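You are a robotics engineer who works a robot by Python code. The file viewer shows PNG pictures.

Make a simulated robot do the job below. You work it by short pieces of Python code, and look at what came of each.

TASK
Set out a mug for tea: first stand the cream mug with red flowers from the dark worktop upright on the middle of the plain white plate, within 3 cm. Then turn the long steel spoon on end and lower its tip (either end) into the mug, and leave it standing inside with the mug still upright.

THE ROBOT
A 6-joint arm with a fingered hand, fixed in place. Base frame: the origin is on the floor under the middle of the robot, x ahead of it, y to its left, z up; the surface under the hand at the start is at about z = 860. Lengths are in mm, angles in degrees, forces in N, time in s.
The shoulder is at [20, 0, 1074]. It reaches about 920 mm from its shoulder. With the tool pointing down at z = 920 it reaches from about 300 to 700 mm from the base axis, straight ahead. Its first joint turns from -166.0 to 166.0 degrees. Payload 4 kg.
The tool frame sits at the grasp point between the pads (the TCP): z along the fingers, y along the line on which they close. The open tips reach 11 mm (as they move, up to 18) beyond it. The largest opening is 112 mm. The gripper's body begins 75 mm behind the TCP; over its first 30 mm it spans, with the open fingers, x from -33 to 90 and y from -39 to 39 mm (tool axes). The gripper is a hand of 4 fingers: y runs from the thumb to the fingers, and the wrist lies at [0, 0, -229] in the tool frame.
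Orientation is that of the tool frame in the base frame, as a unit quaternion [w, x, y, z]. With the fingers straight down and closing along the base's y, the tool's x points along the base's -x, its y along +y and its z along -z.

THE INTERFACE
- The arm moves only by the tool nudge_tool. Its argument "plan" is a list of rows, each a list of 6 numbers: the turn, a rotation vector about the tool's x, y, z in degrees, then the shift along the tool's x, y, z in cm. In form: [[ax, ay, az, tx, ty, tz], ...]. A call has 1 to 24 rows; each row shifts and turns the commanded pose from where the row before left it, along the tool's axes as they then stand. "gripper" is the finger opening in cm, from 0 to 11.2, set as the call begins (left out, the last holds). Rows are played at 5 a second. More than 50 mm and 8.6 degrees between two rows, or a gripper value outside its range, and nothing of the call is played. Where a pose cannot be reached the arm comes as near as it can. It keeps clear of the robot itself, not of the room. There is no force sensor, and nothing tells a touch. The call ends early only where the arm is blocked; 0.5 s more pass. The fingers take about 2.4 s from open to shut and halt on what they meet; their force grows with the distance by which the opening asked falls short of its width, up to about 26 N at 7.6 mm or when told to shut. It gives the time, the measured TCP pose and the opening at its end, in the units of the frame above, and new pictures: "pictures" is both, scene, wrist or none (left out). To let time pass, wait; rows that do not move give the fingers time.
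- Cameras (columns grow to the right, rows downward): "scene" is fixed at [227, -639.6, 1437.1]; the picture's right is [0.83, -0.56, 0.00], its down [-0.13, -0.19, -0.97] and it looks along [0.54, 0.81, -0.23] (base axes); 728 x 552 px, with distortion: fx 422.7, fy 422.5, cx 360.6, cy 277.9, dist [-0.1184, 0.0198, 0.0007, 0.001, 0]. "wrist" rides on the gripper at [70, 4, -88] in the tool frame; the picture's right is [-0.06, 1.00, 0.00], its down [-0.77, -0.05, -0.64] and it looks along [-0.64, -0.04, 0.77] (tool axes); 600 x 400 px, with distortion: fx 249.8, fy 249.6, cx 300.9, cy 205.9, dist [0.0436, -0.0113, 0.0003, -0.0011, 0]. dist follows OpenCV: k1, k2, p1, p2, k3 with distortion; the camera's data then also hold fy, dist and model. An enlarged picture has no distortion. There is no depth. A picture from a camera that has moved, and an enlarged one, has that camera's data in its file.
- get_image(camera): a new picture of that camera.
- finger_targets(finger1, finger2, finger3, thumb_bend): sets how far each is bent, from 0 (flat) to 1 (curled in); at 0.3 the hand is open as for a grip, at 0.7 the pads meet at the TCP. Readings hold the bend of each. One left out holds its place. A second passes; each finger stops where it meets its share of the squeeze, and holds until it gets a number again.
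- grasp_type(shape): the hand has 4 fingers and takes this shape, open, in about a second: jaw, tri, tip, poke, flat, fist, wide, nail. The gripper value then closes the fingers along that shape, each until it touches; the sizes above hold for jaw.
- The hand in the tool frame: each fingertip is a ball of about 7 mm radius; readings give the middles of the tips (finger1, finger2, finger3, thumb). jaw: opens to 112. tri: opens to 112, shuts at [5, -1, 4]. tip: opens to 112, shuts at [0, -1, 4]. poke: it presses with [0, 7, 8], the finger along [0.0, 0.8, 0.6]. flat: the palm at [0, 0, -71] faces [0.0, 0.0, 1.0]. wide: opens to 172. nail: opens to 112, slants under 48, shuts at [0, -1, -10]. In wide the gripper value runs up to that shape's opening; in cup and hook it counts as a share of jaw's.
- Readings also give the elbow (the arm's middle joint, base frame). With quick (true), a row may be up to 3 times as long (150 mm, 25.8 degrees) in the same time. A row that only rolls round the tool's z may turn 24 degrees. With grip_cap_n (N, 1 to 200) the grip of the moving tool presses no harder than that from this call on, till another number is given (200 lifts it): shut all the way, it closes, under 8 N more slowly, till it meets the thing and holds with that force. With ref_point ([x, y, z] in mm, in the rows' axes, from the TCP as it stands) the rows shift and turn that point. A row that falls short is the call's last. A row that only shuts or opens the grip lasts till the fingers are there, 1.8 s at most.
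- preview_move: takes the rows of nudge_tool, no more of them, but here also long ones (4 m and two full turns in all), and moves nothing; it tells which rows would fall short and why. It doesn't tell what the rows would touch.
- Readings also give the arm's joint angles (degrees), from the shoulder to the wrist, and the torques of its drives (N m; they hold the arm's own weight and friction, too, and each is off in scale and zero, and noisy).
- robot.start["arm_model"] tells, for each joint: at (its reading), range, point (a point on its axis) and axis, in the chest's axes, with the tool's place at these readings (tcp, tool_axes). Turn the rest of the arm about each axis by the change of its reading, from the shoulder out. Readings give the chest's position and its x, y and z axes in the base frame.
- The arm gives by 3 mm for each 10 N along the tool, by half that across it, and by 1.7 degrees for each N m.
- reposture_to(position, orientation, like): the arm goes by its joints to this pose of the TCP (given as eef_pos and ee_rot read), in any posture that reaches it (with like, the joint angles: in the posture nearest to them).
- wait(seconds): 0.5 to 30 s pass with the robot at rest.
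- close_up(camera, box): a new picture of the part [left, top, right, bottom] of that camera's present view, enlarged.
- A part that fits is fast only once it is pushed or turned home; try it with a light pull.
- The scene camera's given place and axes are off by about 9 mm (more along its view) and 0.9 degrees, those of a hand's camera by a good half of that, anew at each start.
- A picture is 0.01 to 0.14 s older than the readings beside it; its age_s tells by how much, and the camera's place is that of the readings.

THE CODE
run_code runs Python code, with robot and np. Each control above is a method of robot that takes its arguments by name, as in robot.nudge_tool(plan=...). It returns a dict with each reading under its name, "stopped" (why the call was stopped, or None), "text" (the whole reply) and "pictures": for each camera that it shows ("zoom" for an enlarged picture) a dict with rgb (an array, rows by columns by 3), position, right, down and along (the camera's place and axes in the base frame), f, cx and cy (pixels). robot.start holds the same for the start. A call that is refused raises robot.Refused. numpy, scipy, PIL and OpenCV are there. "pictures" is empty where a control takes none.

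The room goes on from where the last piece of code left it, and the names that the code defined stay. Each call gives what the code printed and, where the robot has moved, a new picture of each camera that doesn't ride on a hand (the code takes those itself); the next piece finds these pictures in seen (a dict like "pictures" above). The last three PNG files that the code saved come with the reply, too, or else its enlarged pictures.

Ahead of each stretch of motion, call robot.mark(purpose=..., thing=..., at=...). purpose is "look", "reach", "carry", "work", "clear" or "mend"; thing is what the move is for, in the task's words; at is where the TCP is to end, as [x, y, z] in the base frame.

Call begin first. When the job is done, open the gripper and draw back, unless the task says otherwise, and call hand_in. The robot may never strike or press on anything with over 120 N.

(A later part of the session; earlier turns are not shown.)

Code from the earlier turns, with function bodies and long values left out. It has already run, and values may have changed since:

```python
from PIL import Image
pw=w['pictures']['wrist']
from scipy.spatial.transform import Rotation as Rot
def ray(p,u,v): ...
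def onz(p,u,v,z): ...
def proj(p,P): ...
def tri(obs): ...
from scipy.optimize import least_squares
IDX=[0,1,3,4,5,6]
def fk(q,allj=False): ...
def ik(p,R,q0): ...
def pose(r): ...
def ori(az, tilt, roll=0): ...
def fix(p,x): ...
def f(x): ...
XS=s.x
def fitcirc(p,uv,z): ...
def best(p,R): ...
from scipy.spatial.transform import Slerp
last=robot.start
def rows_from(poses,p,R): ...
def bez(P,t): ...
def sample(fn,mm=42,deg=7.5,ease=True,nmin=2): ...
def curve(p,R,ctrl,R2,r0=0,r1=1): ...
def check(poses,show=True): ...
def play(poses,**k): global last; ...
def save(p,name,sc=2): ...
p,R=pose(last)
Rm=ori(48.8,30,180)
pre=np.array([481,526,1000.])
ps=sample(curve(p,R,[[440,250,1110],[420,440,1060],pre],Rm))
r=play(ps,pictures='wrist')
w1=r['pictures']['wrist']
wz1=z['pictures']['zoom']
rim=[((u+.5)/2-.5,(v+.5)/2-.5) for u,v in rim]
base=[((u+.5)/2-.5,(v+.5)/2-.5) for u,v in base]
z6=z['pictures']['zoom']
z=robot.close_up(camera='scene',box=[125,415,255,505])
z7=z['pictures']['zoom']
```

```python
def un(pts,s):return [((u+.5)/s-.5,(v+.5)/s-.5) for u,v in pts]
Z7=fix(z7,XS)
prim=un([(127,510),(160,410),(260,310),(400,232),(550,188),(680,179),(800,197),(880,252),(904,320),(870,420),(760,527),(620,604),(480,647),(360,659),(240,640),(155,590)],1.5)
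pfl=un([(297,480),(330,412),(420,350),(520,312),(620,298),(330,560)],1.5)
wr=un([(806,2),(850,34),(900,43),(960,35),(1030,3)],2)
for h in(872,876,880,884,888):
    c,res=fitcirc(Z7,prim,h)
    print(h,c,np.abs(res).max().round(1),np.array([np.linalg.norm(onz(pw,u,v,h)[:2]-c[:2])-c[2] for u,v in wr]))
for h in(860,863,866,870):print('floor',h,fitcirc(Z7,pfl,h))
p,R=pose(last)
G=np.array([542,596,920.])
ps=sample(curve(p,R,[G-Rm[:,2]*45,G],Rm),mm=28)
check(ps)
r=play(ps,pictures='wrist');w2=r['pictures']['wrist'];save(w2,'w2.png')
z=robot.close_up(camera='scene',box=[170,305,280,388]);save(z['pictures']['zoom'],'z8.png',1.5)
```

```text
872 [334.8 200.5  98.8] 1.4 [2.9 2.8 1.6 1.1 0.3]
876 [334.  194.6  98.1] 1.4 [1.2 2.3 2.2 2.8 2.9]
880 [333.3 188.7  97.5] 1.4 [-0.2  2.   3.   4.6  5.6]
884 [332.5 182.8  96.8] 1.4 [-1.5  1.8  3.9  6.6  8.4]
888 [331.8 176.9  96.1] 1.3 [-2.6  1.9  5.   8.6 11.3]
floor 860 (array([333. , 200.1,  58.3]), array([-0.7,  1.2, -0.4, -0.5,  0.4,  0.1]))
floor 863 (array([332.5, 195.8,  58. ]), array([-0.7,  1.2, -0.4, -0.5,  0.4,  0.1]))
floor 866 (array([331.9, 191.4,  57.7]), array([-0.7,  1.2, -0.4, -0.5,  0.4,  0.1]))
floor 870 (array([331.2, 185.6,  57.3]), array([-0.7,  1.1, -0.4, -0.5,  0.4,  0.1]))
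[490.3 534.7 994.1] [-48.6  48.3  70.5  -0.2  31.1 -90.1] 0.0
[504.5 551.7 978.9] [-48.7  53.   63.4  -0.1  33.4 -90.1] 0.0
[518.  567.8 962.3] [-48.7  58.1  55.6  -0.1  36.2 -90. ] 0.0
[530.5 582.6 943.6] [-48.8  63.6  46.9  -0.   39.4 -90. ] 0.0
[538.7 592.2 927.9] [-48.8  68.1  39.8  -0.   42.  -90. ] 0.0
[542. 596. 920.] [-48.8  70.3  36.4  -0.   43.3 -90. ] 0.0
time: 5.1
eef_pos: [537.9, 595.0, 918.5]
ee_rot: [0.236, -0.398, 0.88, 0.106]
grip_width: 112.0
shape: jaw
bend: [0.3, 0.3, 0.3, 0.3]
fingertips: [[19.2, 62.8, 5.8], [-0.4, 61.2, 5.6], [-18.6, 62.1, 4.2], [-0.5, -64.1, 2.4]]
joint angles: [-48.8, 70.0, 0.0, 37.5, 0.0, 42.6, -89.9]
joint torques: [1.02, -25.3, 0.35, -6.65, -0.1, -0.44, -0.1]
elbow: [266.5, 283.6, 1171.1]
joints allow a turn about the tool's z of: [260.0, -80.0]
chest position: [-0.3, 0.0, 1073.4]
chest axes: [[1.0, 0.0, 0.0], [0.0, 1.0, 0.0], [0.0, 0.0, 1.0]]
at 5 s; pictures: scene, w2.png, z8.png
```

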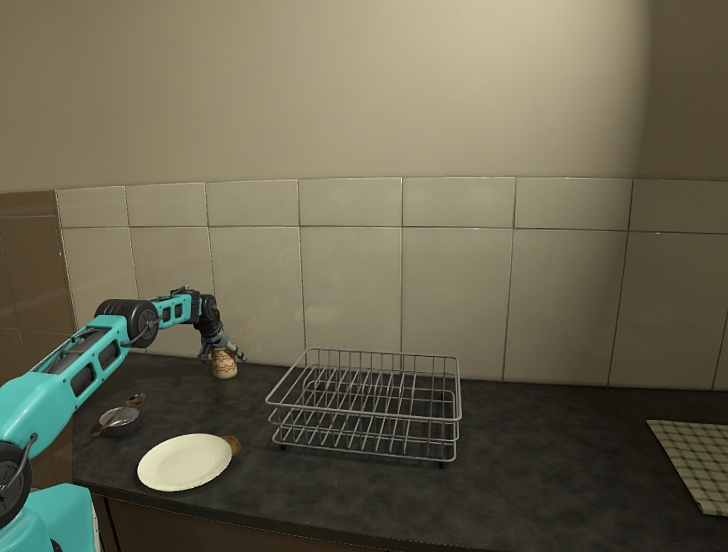

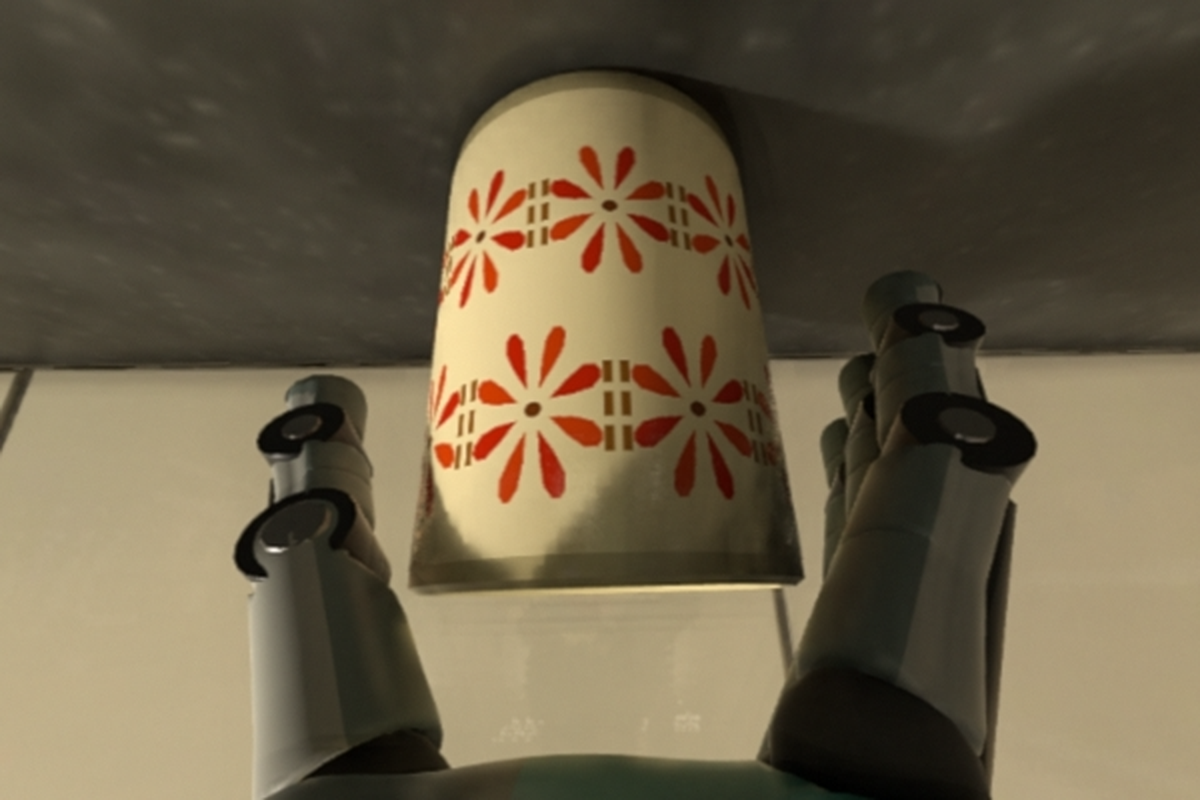

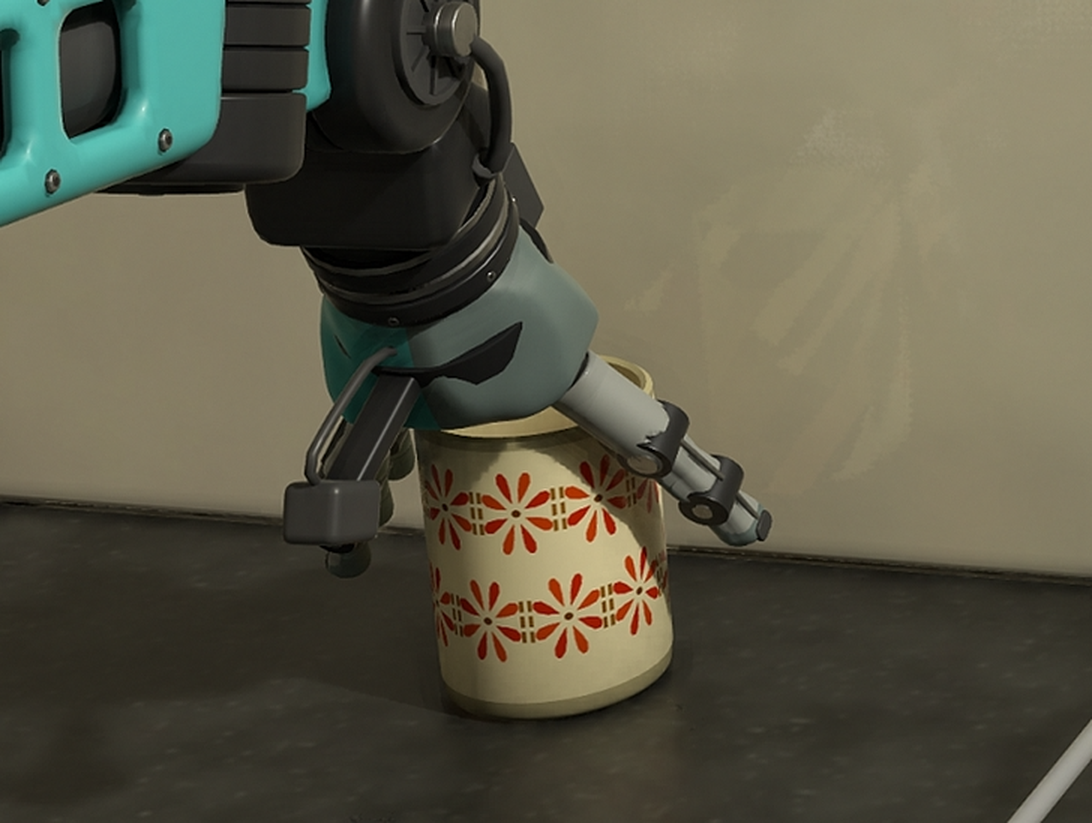

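```python
print(fitcirc(w2,un([(462,148),(490,105),(540,78),(600,70),(660,80),(705,108),(732,150)],2),863))
last=robot.nudge_tool(plan=[[0,0,0,0,0,0]],gripper=6.0,pictures='wrist');print(last['text'])
w3=last['pictures']['wrist'];save(w3,'w3.png')
z=robot.close_up(camera='scene',box=[170,305,280,388]);save(z['pictures']['zoom'],'z8.png',1.5)
```

```text
(array([542.2, 595.6,  35.6]), array([-0.2,  0.3,  0.1, -0.2,  0. , -0. ,  0.1]))
time: 7.0
eef_pos: [538.0, 594.9, 918.7]
ee_rot: [0.235, -0.398, 0.88, 0.107]
grip_width: 62.6
shape: jaw
bend: [0.48, 0.47, 0.5, 0.47]
fingertips: [[18.7, 36.3, 3.9], [0.0, 40.4, 4.2], [-19.1, 34.1, 3.4], [-0.7, -40.9, 2.2]]
joint angles: [-48.8, 70.0, 0.0, 37.6, -0.1, 42.6, -89.8]
joint torques: [0.38, -24.68, 0.09, -7.32, -0.05, -0.31, 0.04]
elbow: [266.5, 283.6, 1171.1]
joints allow a turn about the tool's z of: [260.0, -80.0]
chest position: [-0.3, 0.0, 1073.4]
chest axes: [[1.0, 0.0, 0.0], [0.0, 1.0, 0.0], [0.0, 0.0, 1.0]]
at 7 s; pictures: scene, w3.png, z8.png
```

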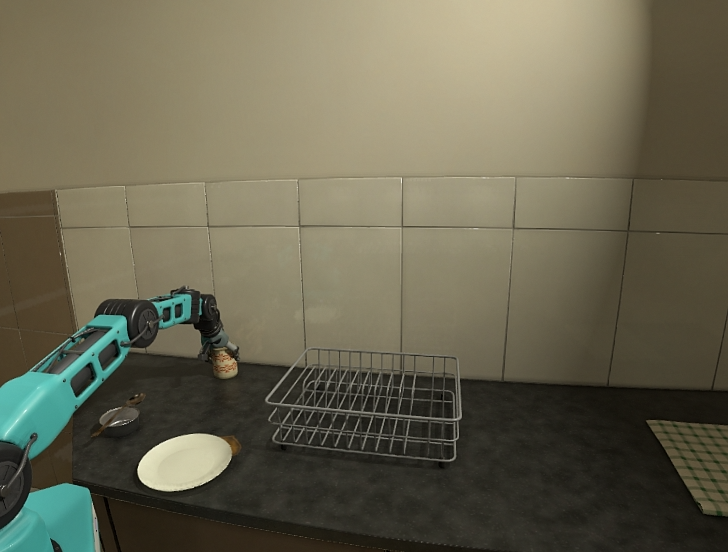

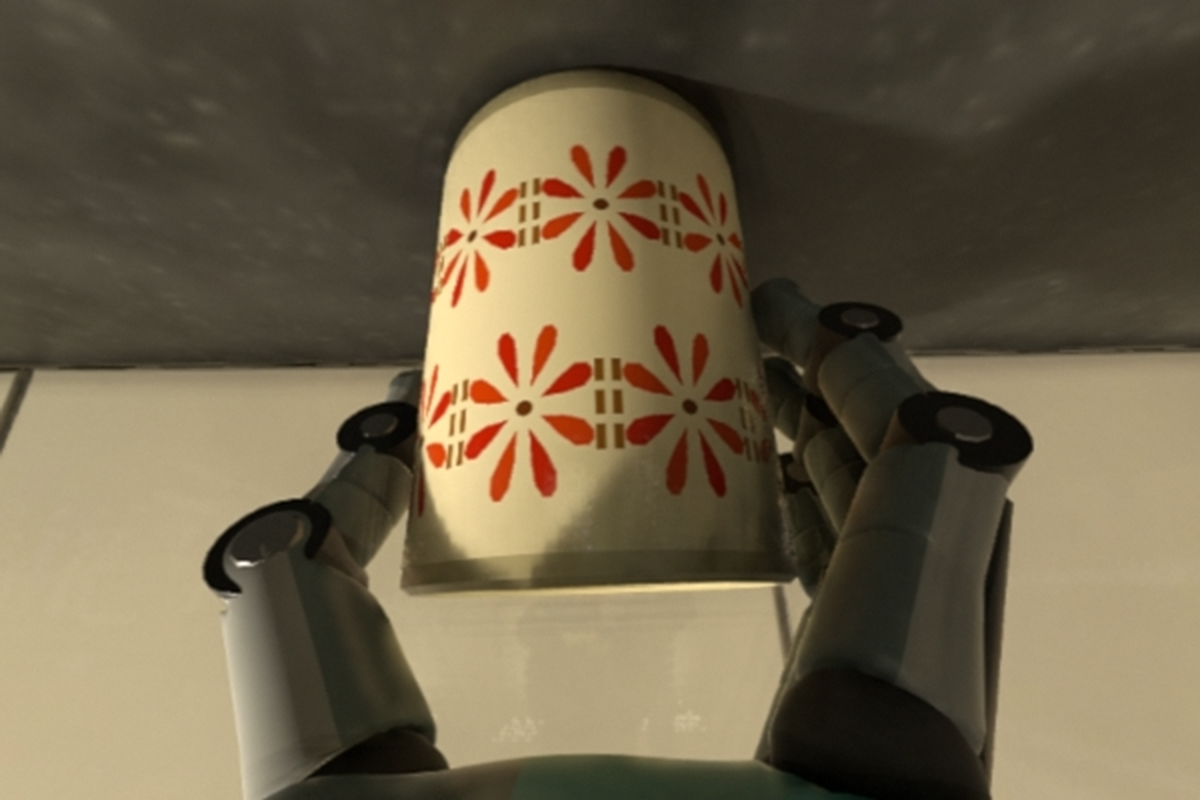

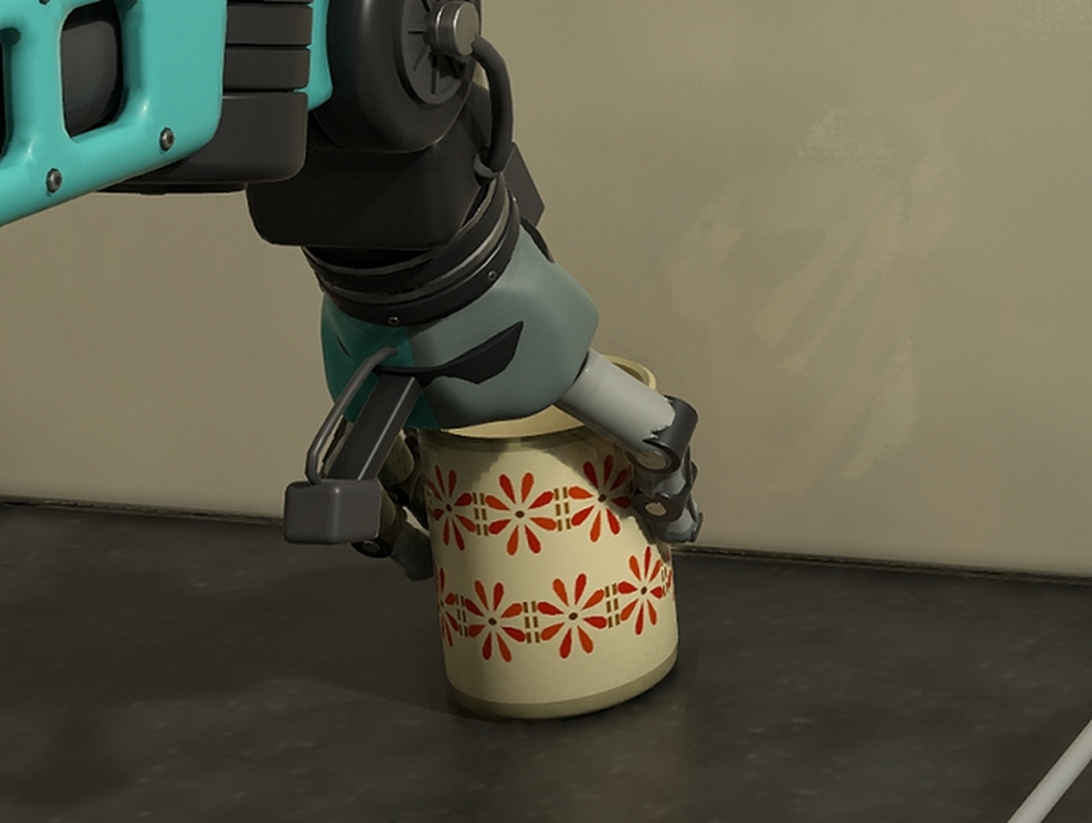

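```python
p,R=pose(last);pg,Rg=p.copy(),R.copy()
Rp=Rot.from_euler('z',-66,degrees=True).as_matrix()@Rg
PC=np.array([334,194.])
fw=np.array([np.cos(np.radians(-17)),np.sin(np.radians(-17))])
hov=np.r_[PC-3*fw,945]
ps=sample(curve(p,R,[p+[-10,-12,110],[440,420,1020],np.r_[hov[:2]+[5,10],1030],hov],Rp,0.1,0.9),mm=36)
check(ps)
print(robot.preview_move(plan=rows_from(ps,p,R))['text'])
robot.mark(purpose='carry',thing='cream mug with red flowers',at=[float(hov[0]),float(hov[1]),923])
r=play(ps,gripper=4.5,pictures='wrist');w4=r['pictures']['wrist'];save(w4,'w4.png')
z=robot.close_up(camera='scene',box=[115,395,255,500]);z9=z['pictures']['zoom'];save(z9,'z9.png',1.5)
```

```text
[535.6 591.4 935.7] [-48.9  66.9  41.    0.1  42.1 -89.8] 0.0
[525.6 574.6 964.6] [-49.3  60.3  50.2   1.8  39.6 -88.6] 0.0
[511.5 549.1 984.1] [-50.5  53.6  60.9   6.6  35.7 -84.4] 0.0
[495.9 520.2 996.6] [-51.4  47.9  70.8  10.2  32.1 -80.1] 0.0
[ 479.9  489.9 1004.6] [-52.2  42.9  79.7  13.1  28.9 -75.7] 0.0
[ 463.8  459.  1009.6] [-52.8  38.5  87.7  15.6  26.2 -71.3] 0.0
[ 447.7  427.9 1012.6] [-53.3  34.6  95.1  17.8  23.8 -66.9] 0.0
[ 431.7  396.6 1013.8] [-53.8  31.  102.   19.8  21.7 -62.3] 0.0
[ 415.7  365.2 1013.5] [-54.2  27.7 108.5  21.6  19.8 -57.7] 0.0
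[ 399.9  333.8 1011.5] [-54.6  24.9 114.7  23.3  18.2 -52.8] 0.0
[ 384.3  302.6 1007.8] [-55.   22.4 120.5  24.9  16.7 -47.6] 0.0
[ 368.8  271.5 1001.8] [-55.4  20.4 126.1  26.4  15.3 -41.8] 0.0
[353.8 241.2 992.3] [-55.7  19.4 131.4  27.8  13.9 -35.2] 0.0
[340.1 213.2 976.4] [-56.1  20.  135.9  29.1  12.4 -26.9] 0.0
[332.6 198.  956.8] [-55.6  21.8 139.8  28.8   7.7 -23.7] 0.0
[331.1 194.9 945. ] [-55.5  23.5 141.   28.6   5.  -22.4] 0.0
every row is in reach
fingertips at the last pose, as now bent (base frame): [[332.0, 235.0, 935.0], [348.0, 233.0, 944.0], [362.0, 223.0, 954.0], [324.0, 156.0, 945.0]]
time: 10.7
eef_pos: [332.4, 195.2, 948.1]
ee_rot: [0.254, 0.145, 0.955, -0.041]
grip_width: 58.5
shape: jaw
bend: [0.48, 0.48, 0.55, 0.48]
fingertips: [[19.2, 38.0, 5.2], [0.6, 36.9, 3.8], [-18.6, 26.6, 4.5], [0.3, -39.3, 3.3]]
joint angles: [-55.3, 23.4, 0.0, 140.4, 28.7, 5.9, -23.1]
joint torques: [1.04, -13.42, 0.41, -2.47, 1.0, -0.22, -0.05]
elbow: [126.8, 156.4, 1415.4]
joints allow a turn about the tool's z of: [190.0, -150.0]
chest position: [-0.3, 0.0, 1073.4]
chest axes: [[1.0, 0.0, 0.0], [0.0, 1.0, 0.0], [0.0, 0.0, 1.0]]
at 11 s; pictures: scene, w4.png, z9.png
```

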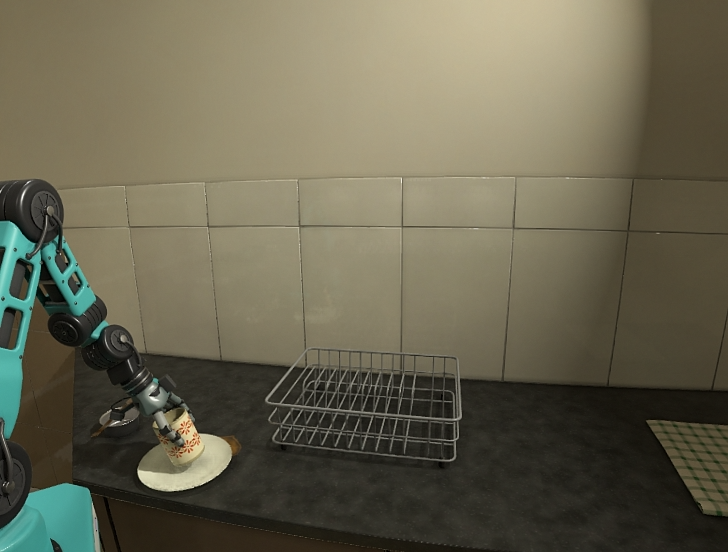

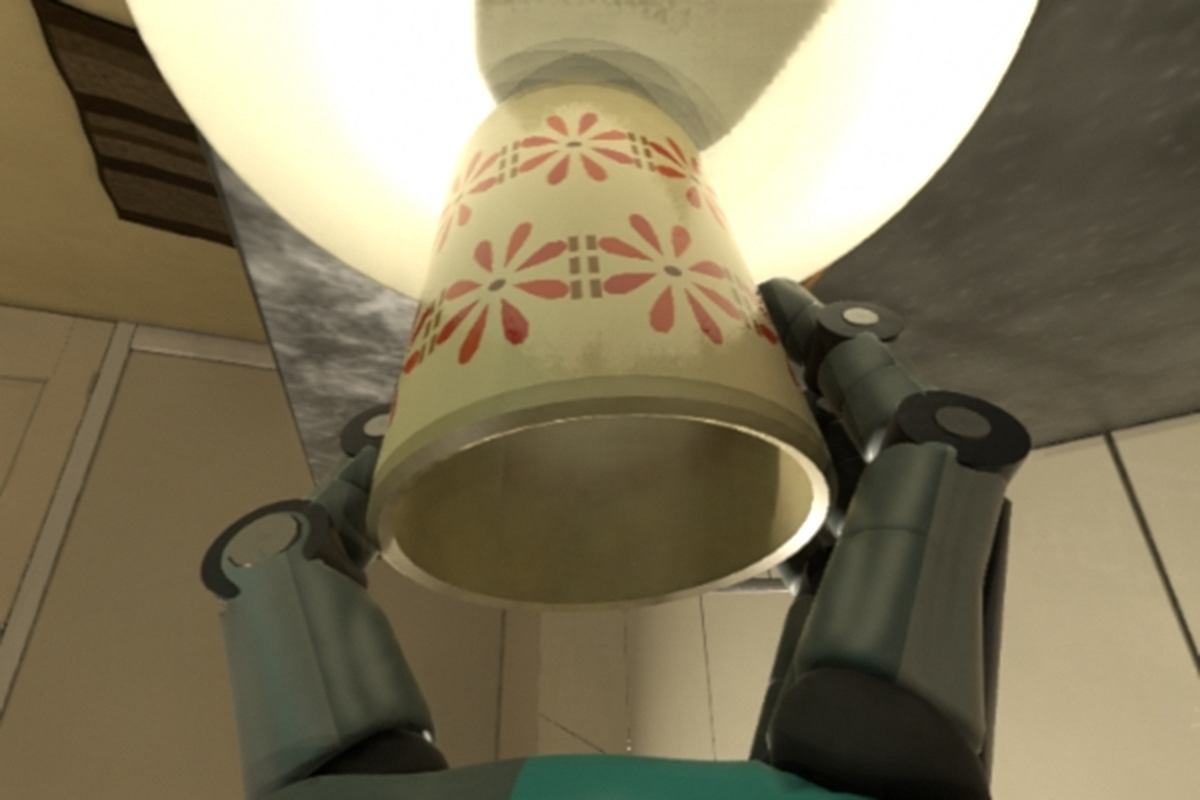

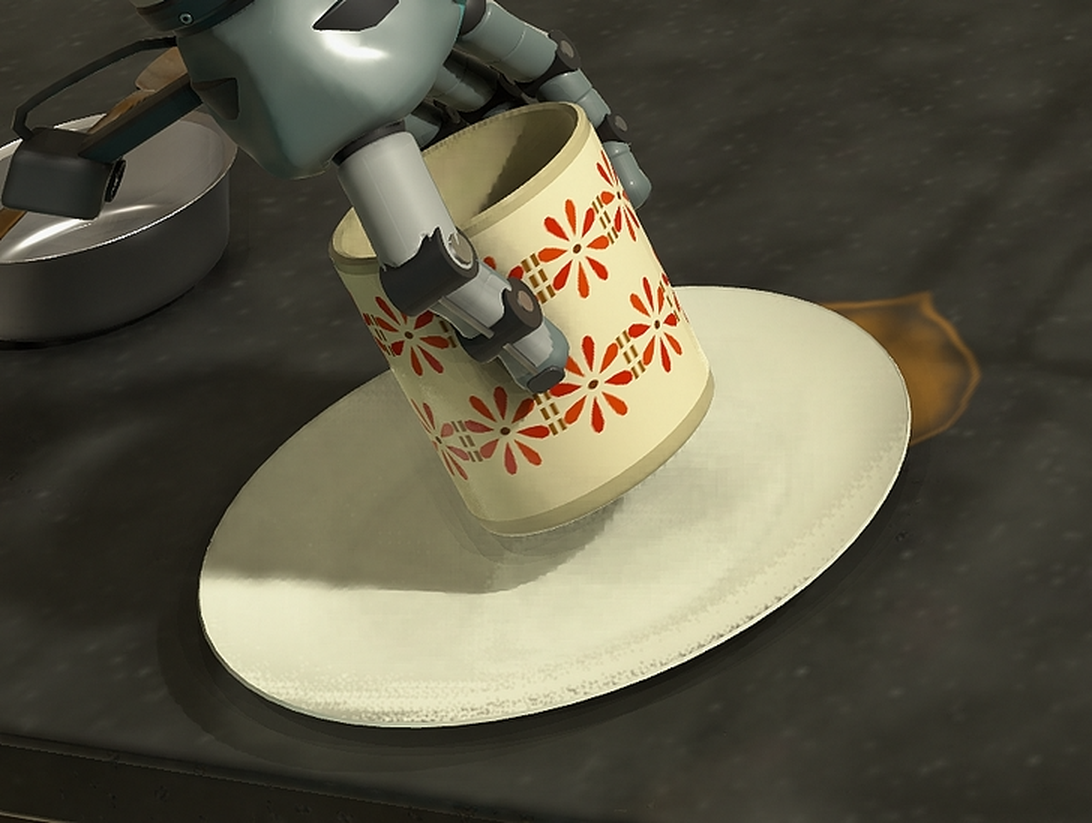

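```python
# mug size from earlier views
for a,b in [((405,172),(609,205)),((348,324),(533,409)),((473,325),(698,409)),((297,198),(481,237)),((507,203),(729,241))]:
    print(tri([(wz1,*un([a],1.5)[0]),(w2,*un([b],2)[0])]))
def cdist(p,uv,C,ax,r):
    ax=ax/np.linalg.norm(ax);e1=np.cross(ax,[1,0,0]);e1/=np.linalg.norm(e1);e2=np.cross(ax,e1)
    t=np.linspace(0,2*np.pi,1441);P=C+r*(np.outer(np.cos(t),e1)+np.outer(np.sin(t),e2));U=proj(p,P)
    out=[]
    dep=(C-p['position'])@p['along']
    for x in uv:
        i=np.argmin(np.linalg.norm(U[:-1]-x,axis=1));tg=U[i+1]-U[i];tg/=np.linalg.norm(tg)
        d=x-U[i];out.append((d[0]*tg[1]-d[1]*tg[0])*dep/p['f'])
    return out
def sdist(p,uv,C,ax,r):
    out=[]
    for u,v in uv:
        n=np.cross(ray(p,u,v),ax);n/=np.linalg.norm(n);out.append(abs((C-p['position'])@n)-r)
    return out
def mugfit(obs,x0,H=None,r=None):
    def f(x):
        C=x[:3];ax=np.array([x[3],x[4],100.]);ax/=np.linalg.norm(ax);rr=x[5] if r is None else r;h=x[6] if H is None else H;res=[]
        for p,kind,uv in obs:
            uv=np.array(uv)
            if kind=='rim':res+=cdist(p,uv,C+ax*h,ax,rr)
            elif kind=='base':res+=cdist(p,uv,C+ax*2,ax,rr-1.0)
            else:res+=sdist(p,uv,C,ax,rr)
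        return np.r_[res,(x[5]-36)*.01,(x[6]-97)*.01]
    s=least_squares(f,x0,diff_step=None);return s.x,s.fun
rimz=un([(238,495),(255,468),(320,437),(402,425),(490,435),(545,462),(562,492),(540,528),(480,553),(402,562),(320,553),(260,526)],1.5)
o0=[(wz1,'rim',rimz),(wz1,'side',un([(250,170),(239,450),(534,170),(558,440)],1.5)),(w2,'side',un([(452,190),(412,560),(742,190),(799,555)],2)),
(w2,'base',un([(490,105),(540,78),(600,70),(660,80),(705,108)],2)),(wz1,'base',un([(290,88),(340,63),(395,56),(450,66),(495,92)],1.5)),(w2,'rim',un([(412,591),(600,594),(800,582)],2))]
x,res=mugfit(o0,[542,595,860,0,0,36,97]);print('before',x,np.abs(res).max())
MR,MH=x[5],x[6]
Z9=fix(z9,XS)
ow=[(w4,'rim',un([(372,530),(392,482),(450,435),(530,405),(620,396),(720,405),(800,445),(829,495),(800,548),(720,588),(590,611),(470,600),(400,568)],2)),(w4,'side',un([(447,200),(395,390),(720,205),(800,385)],2)),(w4,'base',un([(520,92),(580,82),(640,95)],2))]
os_=[(Z9,'rim',un([(330,245),(345,215),(440,142),(500,113),(560,101),(584,115),(560,165),(500,208),(365,262)],1.5)),(Z9,'side',un([(370,335),(455,485),(640,225),(700,345)],1.5)),(Z9,'base',un([(490,531),(530,535),(590,514),(650,476),(700,422)],1.5))]
for o in (ow,os_,ow+os_):
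    x,res=mugfit(o,[345,190,888,-28,8,36,97],MH,MR);print(x,np.abs(res).max(),'tilt',np.degrees(np.arctan(np.hypot(x[3],x[4])/100)))
print('plate',[fitcirc(w4,un([(126,0),(160,72),(200,135),(260,197),(330,254),(410,297),(820,270),(900,213),(960,143),(1005,75),(1038,0)],2),h)[0] for h in (872,876,880)])
```

```text
(array([458.4, 506.4, 975.6]), [0.1975167800998102, 0.19751678009968887])
(array([523.3, 561.5, 934.9]), [0.6356169165383222, 0.6356169165384982])
(array([508.7, 582.6, 933.3]), [0.7569137595496664, 0.7569137595495684])
(array([529.6, 554.6, 904.4]), [0.07944283630972626, 0.07944283630977404])
(array([510.3, 603.1, 889.3]), [0.14480232885435265, 0.14480232885453742])
before [540.8 595.5 862.1  -0.2  -1.7  36.   97.1] 1.2728726112070416
[342.9 188.1 889.6 -29.7  15.8  36.   97. ] 1.0573478653440551 tilt 18.58400183085435
[341.9 185.4 887.8 -29.2  14.7  36.   97. ] 1.0482634725116995 tilt 18.093206856628193
[342.6 186.9 888.1 -28.6  15.6  36.   97. ] 2.380682256505011 tilt 18.038414287751827
plate [array([340.5, 193.7, 103.6]), array([336.9, 195. , 100.1]), array([333.4, 196.3,  96.6])]
at 11 s; pictures: none, as the robot has not moved
```

```python
def align(a,b):
    a=a/np.linalg.norm(a);b=np.array(b,float)/np.linalg.norm(b);v=np.cross(a,b)
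    return Rot.from_rotvec(v/np.linalg.norm(v)*np.arccos(np.clip(a@b,-1,1))).as_matrix()
p,R=pose(last)
B=np.array([342.6,187.3,888.6]);ax=np.array([-29.2,15.5,100])
Bt=R.T@(B-p);axt=R.T@ax/np.linalg.norm(ax);print(Bt,axt*100)
R2=align(ax,[0,0,1])@R
cv=curve(B,R,[np.array([335,195,886.]),np.array([335,195,876.])],R2,0,0.9)
def fn(t):
    b,Rr=cv(t);return b-Rr@Bt,Rr
ps=sample(fn,mm=10,deg=4.5);check(ps)
robot.mark(purpose='carry',thing='cream mug with red flowers',at=[float(v) for v in ps[-1][0]-[0,0,10]])
r=play(ps,pictures='wrist');w5=r['pictures']['wrist'];save(w5,'w5.png')
z=robot.close_up(camera='scene',box=[115,395,255,500]);z10=z['pictures']['zoom'];save(z10,'z10.png',1.5)
```

```text
[19.1 -4.2 57.6] [-20.5   5.3 -97.7]
[332.8 195.7 947.9] [-53.5  22.4 139.7  26.3   7.1 -25. ] 0.0
[334.2 196.1 946.8] [-49.5  21.5 138.3  21.6   9.  -28.4] 0.0
[336.3 195.9 944.8] [-45.5  21.1 136.8  17.   11.  -31.7] 0.0
[339.  195.1 941.8] [-41.3  21.2 135.3  12.3  13.  -34.6] 0.0
[341.4 194.  939. ] [-38.2  21.6 134.1   8.9  14.7 -36.7] 0.0
[341.9 193.8 936.5] [-37.6  22.  133.9   8.3  14.6 -37. ] 0.0
time: 12.4
eef_pos: [344.5, 193.2, 936.3]
ee_rot: [0.108, 0.157, 0.982, 0.012]
grip_width: 58.5
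shape: jaw
bend: [0.48, 0.48, 0.55, 0.48]
fingertips: [[19.2, 38.0, 5.2], [0.6, 36.9, 3.8], [-18.6, 26.6, 4.5], [0.3, -39.3, 3.3]]
joint angles: [-37.4, 22.3, 0.0, 133.8, 8.2, 14.2, -37.1]
joint torques: [0.45, -13.99, 0.26, -4.29, 0.21, -0.09, -0.03]
elbow: [162.7, 112.4, 1418.5]
joints allow a turn about the tool's z of: [210.0, -130.0]
chest position: [-0.2, 0.0, 1073.4]
chest axes: [[1.0, 0.0, -0.0001], [0.0, 1.0, 0.0], [0.0001, 0.0, 1.0]]
at 12 s; pictures: scene, w5.png, z10.png
```

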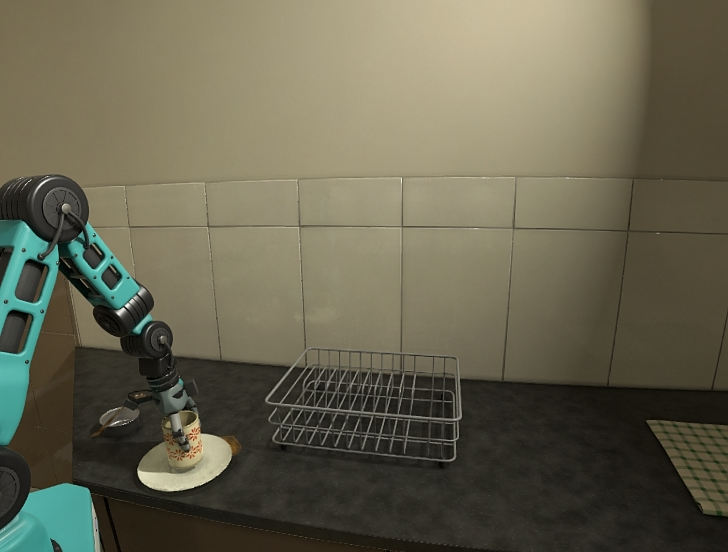

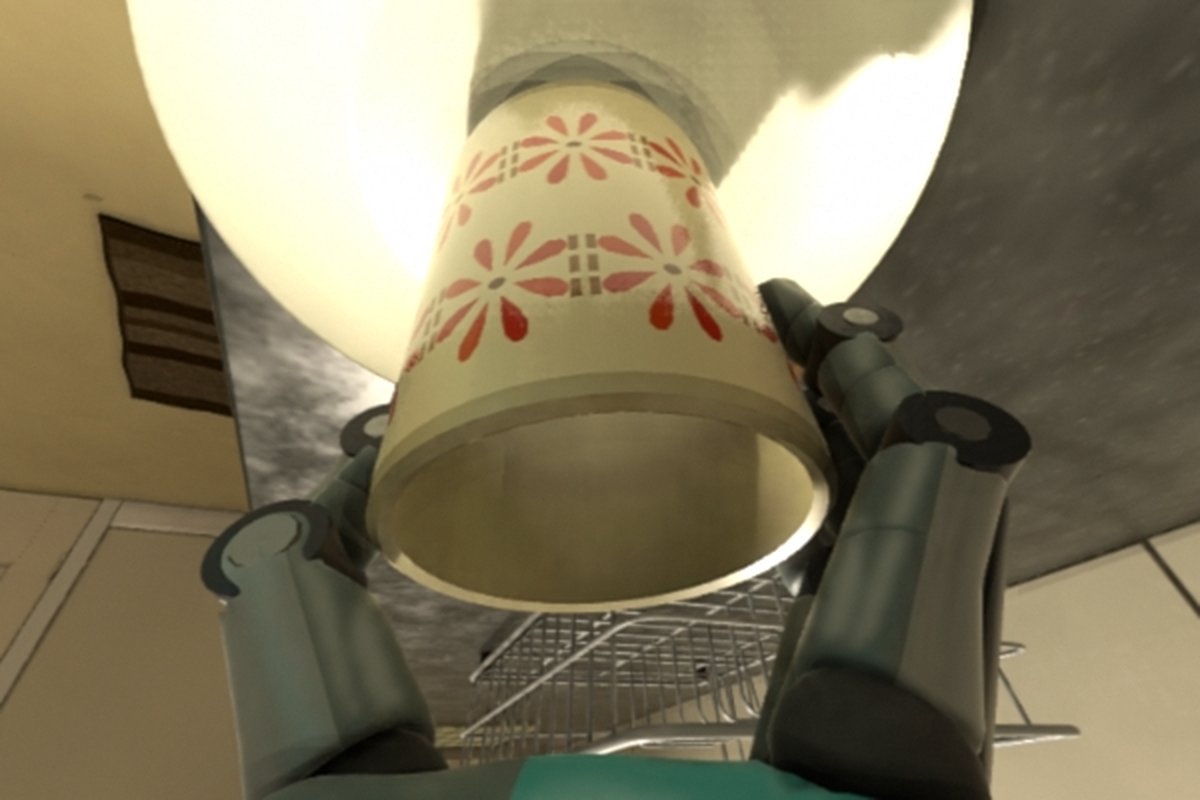

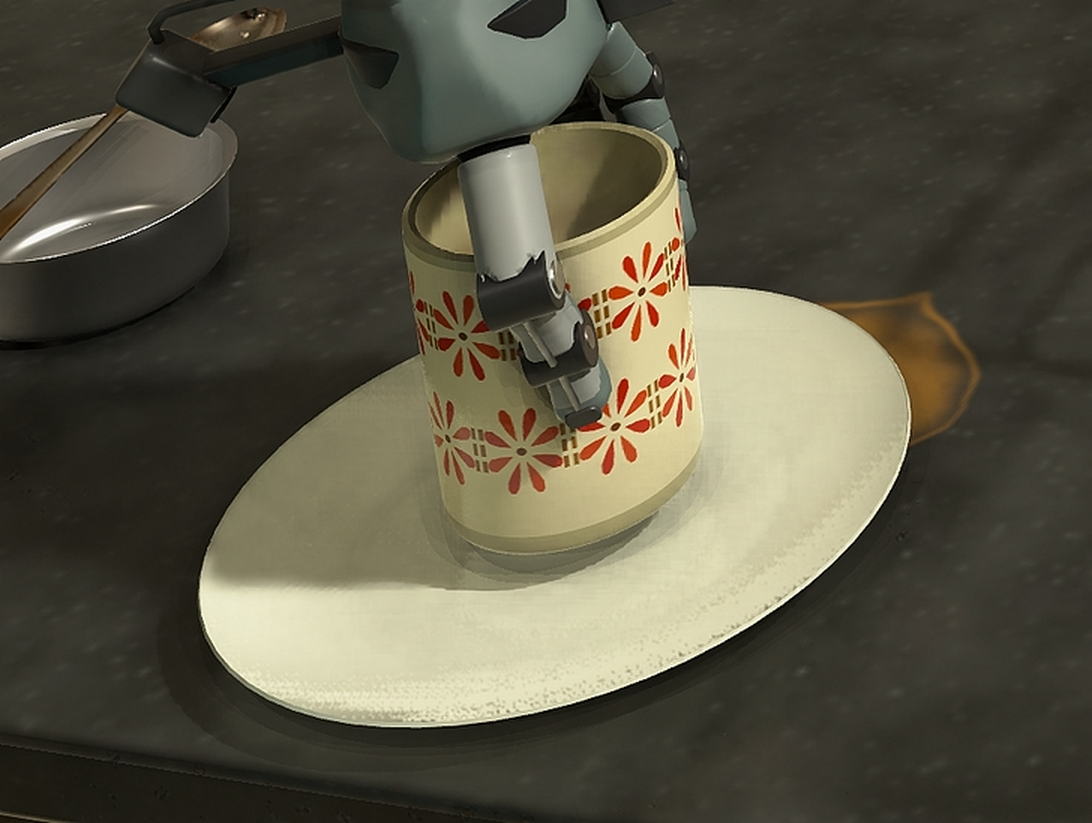

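```python
p,R=pose(last);print(p+R@Bt,R@axt*100)
ps=[(p+np.array(d),R) for d in ([-1.5,0,-4],[-2.5,0,-7.5],[-2.5,0,-10],[-2.5,0,-11.5])]
r=play(ps,pictures='wrist');w6=r['pictures']['wrist'];save(w6,'w6.png')
z=robot.close_up(camera='scene',box=[115,395,255,500]);z11=z['pictures']['zoom'];save(z11,'z11.png',1.5)
```

```text
[337.9 194.5 875.8] [ -0.5  -0.3 100. ]
time: 13.6
eef_pos: [340.5, 194.5, 924.8]
ee_rot: [0.108, 0.157, 0.982, 0.012]
grip_width: 58.5
shape: jaw
bend: [0.48, 0.48, 0.55, 0.48]
fingertips: [[19.2, 38.0, 5.2], [0.6, 36.9, 3.8], [-18.6, 26.6, 4.5], [0.3, -39.3, 3.3]]
joint angles: [-37.8, 23.9, 0.0, 134.7, 8.2, 11.8, -36.5]
joint torques: [0.35, -13.13, 0.09, -3.56, 0.2, -0.22, 0.04]
elbow: [168.9, 118.3, 1415.6]
joints allow a turn about the tool's z of: [200.0, -130.0]
chest position: [-0.3, 0.0, 1073.4]
chest axes: [[1.0, 0.0, 0.0], [0.0, 1.0, 0.0], [0.0, 0.0, 1.0]]
at 14 s; pictures: scene, w6.png, z11.png
```

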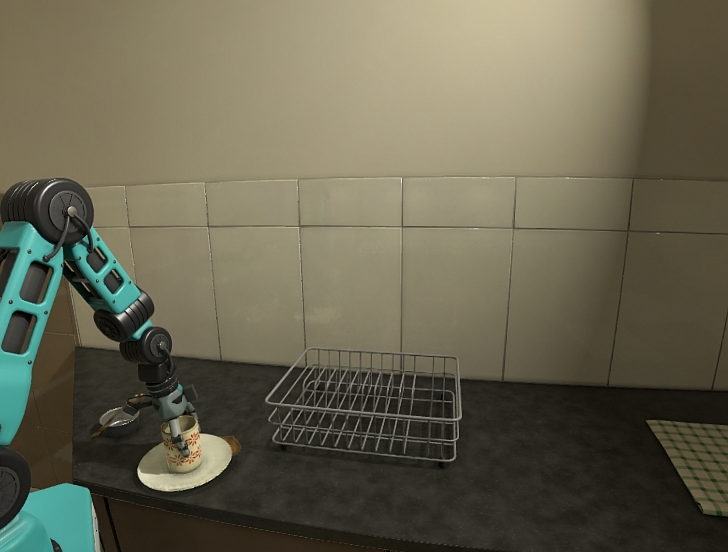

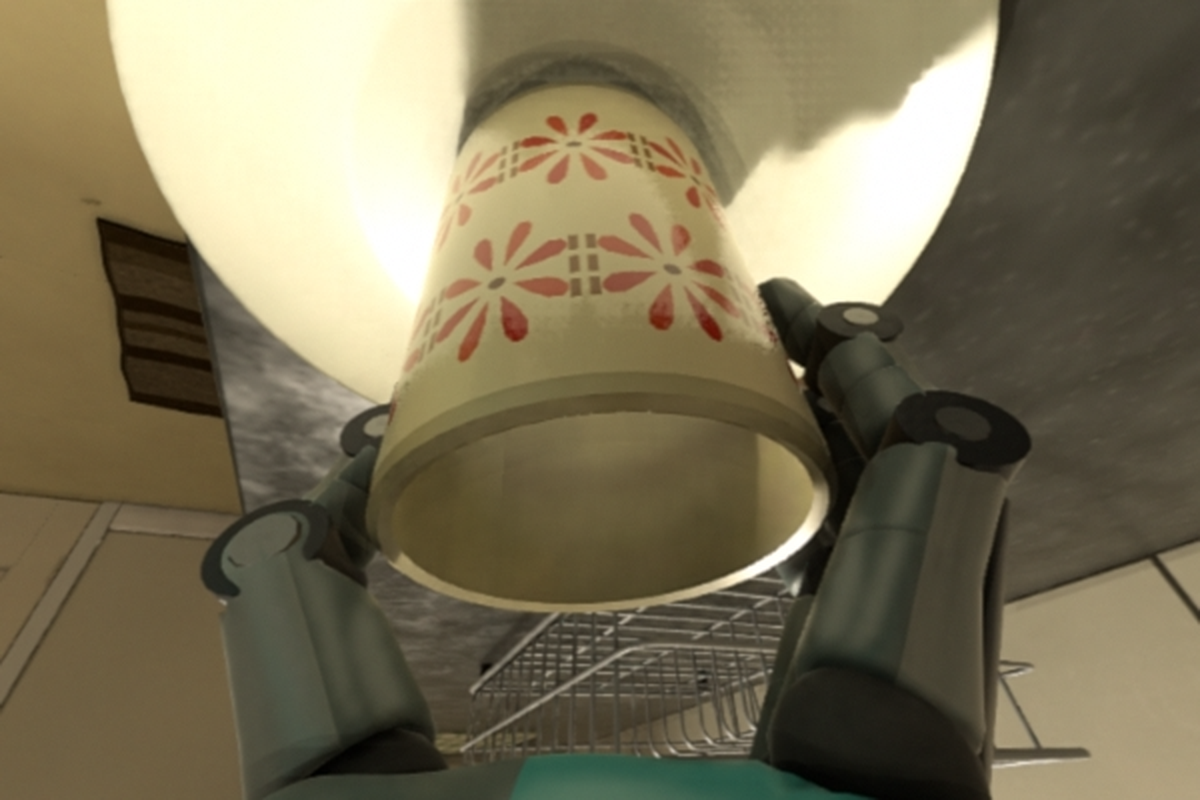

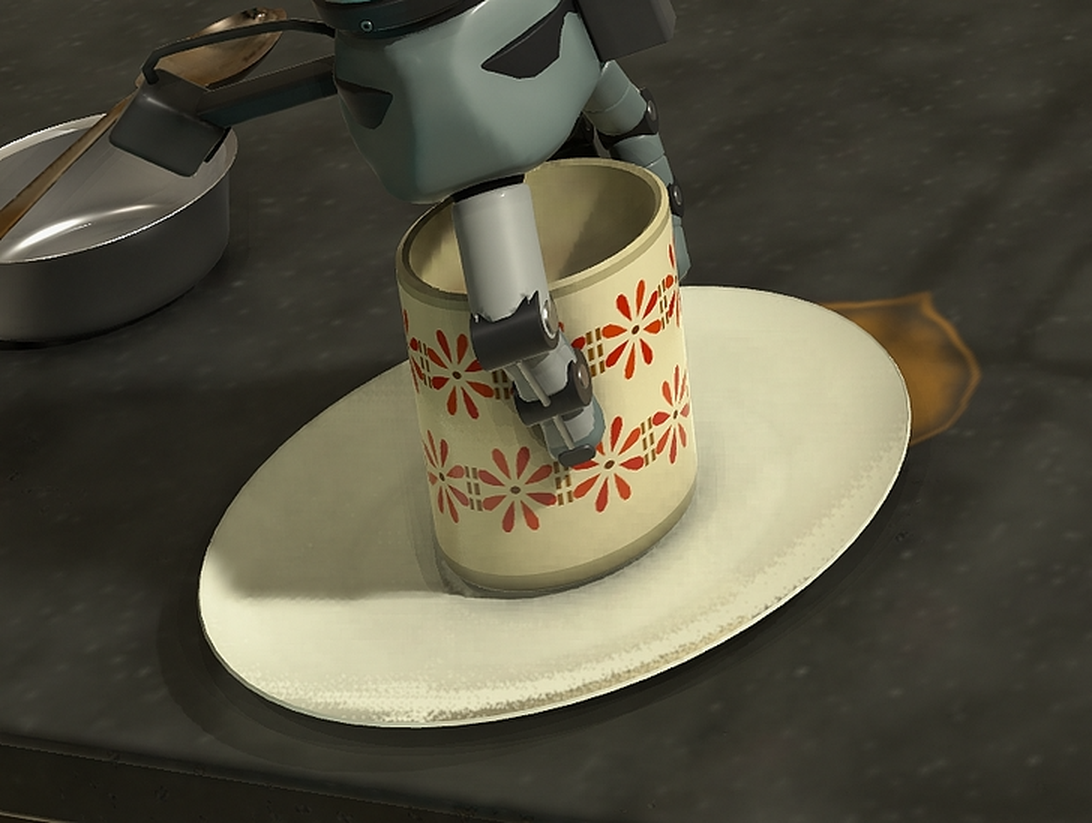

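```python
z=robot.close_up(camera='scene',box=[158,450,212,484]);save(z['pictures']['zoom'],'z12.png',1.5)
p,R=pose(last);print(p+R@Bt,R@axt*100)
```

```text
[333.9 195.8 864.3] [ -0.5  -0.3 100. ]
at 14 s; pictures: z12.png
```

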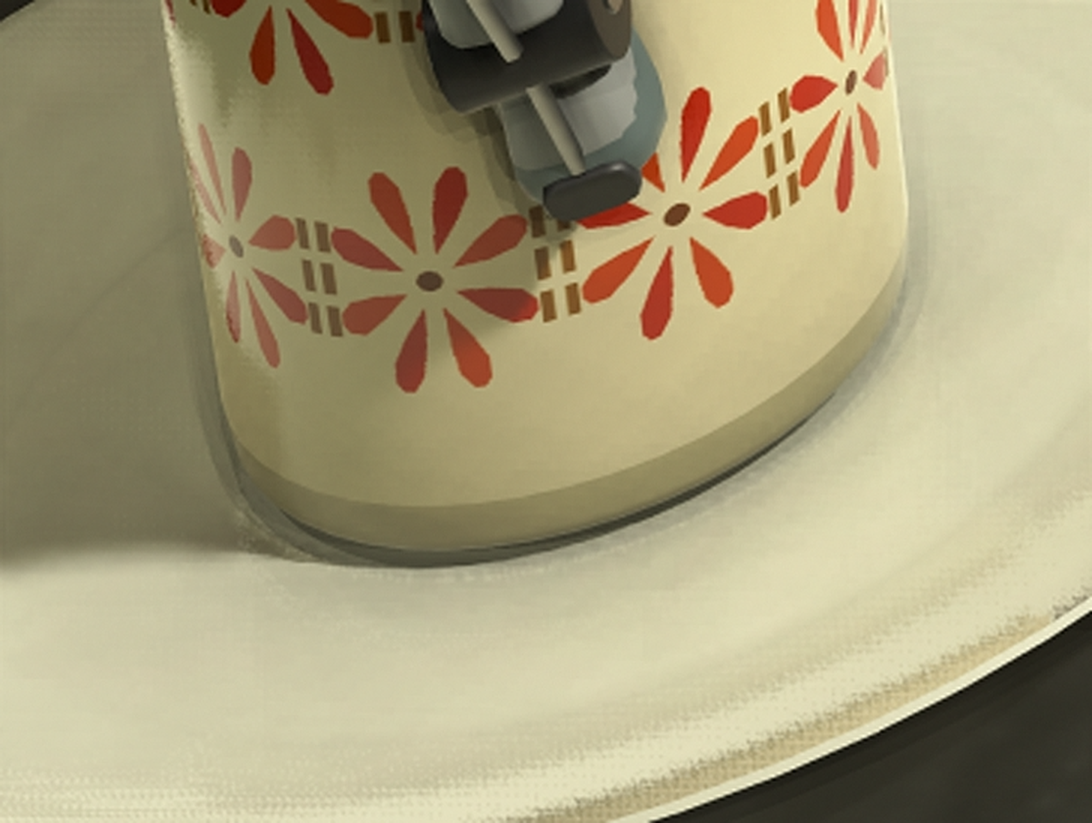

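```python
for az in(60,70,80,90,100):
    for tl,z_ in((90,1160),(80,1160),(90,1050),(80,1050),(65,1035)):
        lean=np.radians(90-tl)*(1 if tl<70 else 0)
        P=np.array([334,195,z_])+np.array([np.cos(np.radians(az)),np.sin(np.radians(az)),0])*(175*np.sin(lean)-(20 if tl<70 else 0))
        q,e=ik(P,ori(az,tl,0),[15,30,130,-70,20,10]);print(az,tl,z_,q,round(e,1))
p,R=pose(last)
r=play([(p+[0,0,-1.5],R)])
robot.mark(purpose='clear',thing='cream mug with red flowers',at=[335,200,1010])
last=robot.nudge_tool(plan=[[0]*6],gripper=10.5,pictures='wrist');print(last['text']);w7=last['pictures']['wrist'];save(w7,'w7.png')
z=robot.close_up(camera='scene',box=[115,395,255,500]);z13=z['pictures']['zoom'];save(z13,'z13.png',1.5)
```

```text
60 90 1160 [ 21.   21.4 147.  -83.8   2.4  12. ] 55.8
60 80 1160 [ 18.9  10.2 147.  -73.4   1.7  24.7] 39.0
60 90 1050 [ 21.4  49.5 147.  -84.    5.2 -16.4] 69.7
60 80 1050 [ 19.   38.3 147.  -75.9   1.4  -2.9] 64.6
60 65 1035 [ -0.2  25.  147.  -56.1 -17.9  22.3] 26.7
70 90 1160 [ 21.3  23.  147.  -84.    7.3   9.5] 35.8
70 80 1160 [ 21.2  17.1 147.  -79.3   7.8  15.4] 19.1
70 90 1050 [ 21.8  50.9 147.  -84.    9.9 -18.4] 42.9
70 80 1050 [ 20.1  41.  147.  -77.2   6.7  -8.1] 39.3
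70 65 1035 [  3.4  28.8 147.  -62.1 -10.5  11.2] 13.1
80 90 1160 [ 21.5  24.8 147.  -84.   12.1   6.8] 26.8
80 80 1160 [ 21.8  21.8 145.9 -82.5  13.5  10.4] 0.0
80 90 1050 [ 21.6  51.8 147.  -84.   13.9 -19.7] 15.8
80 80 1050 [ 20.5  42.3 147.  -77.3  11.3 -11.3] 13.6
80 65 1035 [  5.3  31.1 146.2 -64.8  -3.1   4.4] 0.0
90 90 1160 [ 20.4  26.5 143.6 -84.   17.6   7.4] 35.9
90 80 1160 [ 19.5  24.1 137.9 -84.   20.9  14.8] 7.9
90 90 1050 [ 20.5  51.6 143.1 -84.   19.5 -15.8] 2.5
90 80 1050 [ 19.4  42.9 142.5 -77.6  18.   -9.1] 0.0
90 65 1035 [  5.3  32.5 140.4 -65.6   7.8   4.2] 0.0
100 90 1160 [ 18.   27.9 138.  -84.   23.1  10.2] 50.5
100 80 1160 [ 16.7  25.4 131.9 -84.   26.4  17.4] 25.2
100 90 1050 [ 18.1  50.4 135.5 -84.   26.4  -8. ] 12.0
100 80 1050 [ 16.8  44.3 133.2 -80.   26.8  -2.3] 0.0
100 65 1035 [  4.7  34.3 134.4 -67.1  17.9   4.4] 0.0
time: 14.2
eef_pos: [340.6, 194.5, 924.3]
ee_rot: [0.108, 0.157, 0.982, 0.012]
grip_width: 58.5
shape: jaw
bend: [0.48, 0.48, 0.55, 0.48]
fingertips: [[18.8, 37.9, 3.7], [0.6, 36.9, 3.8], [-18.6, 26.6, 4.5], [0.3, -39.3, 3.3]]
joint angles: [-37.8, 24.0, 0.0, 134.7, 8.2, 11.7, -36.5]
joint torques: [1.15, -11.61, 0.03, -3.92, 0.09, -0.19, -0.07]
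elbow: [175.5, 118.6, 1411.5]
joints allow a turn about the tool's z of: [200.0, -130.0]
chest position: [-0.3, 0.0, 1073.4]
chest axes: [[1.0, 0.0, 0.0], [0.0, 1.0, 0.0], [0.0, 0.0, 1.0]]
time: 16.0
eef_pos: [341.1, 194.3, 923.5]
ee_rot: [0.107, 0.157, 0.982, 0.012]
grip_width: 106.3
shape: jaw
bend: [0.32, 0.32, 0.33, 0.32]
fingertips: [[18.5, 59.3, 5.0], [0.1, 60.1, 5.3], [-18.7, 59.0, 5.8], [-0.4, -60.3, 2.8]]
joint angles: [-37.7, 24.1, 0.0, 134.7, 8.2, 11.6, -36.5]
joint torques: [0.81, -12.56, 0.05, -3.21, 0.11, -0.06, 0.04]
elbow: [175.2, 116.7, 1415.7]
joints allow a turn about the tool's z of: [200.0, -130.0]
chest position: [-0.3, 0.0, 1073.4]
chest axes: [[1.0, 0.0, 0.0], [0.0, 1.0, 0.0], [0.0, 0.0, 1.0]]
at 16 s; pictures: scene, w7.png, z13.png
```

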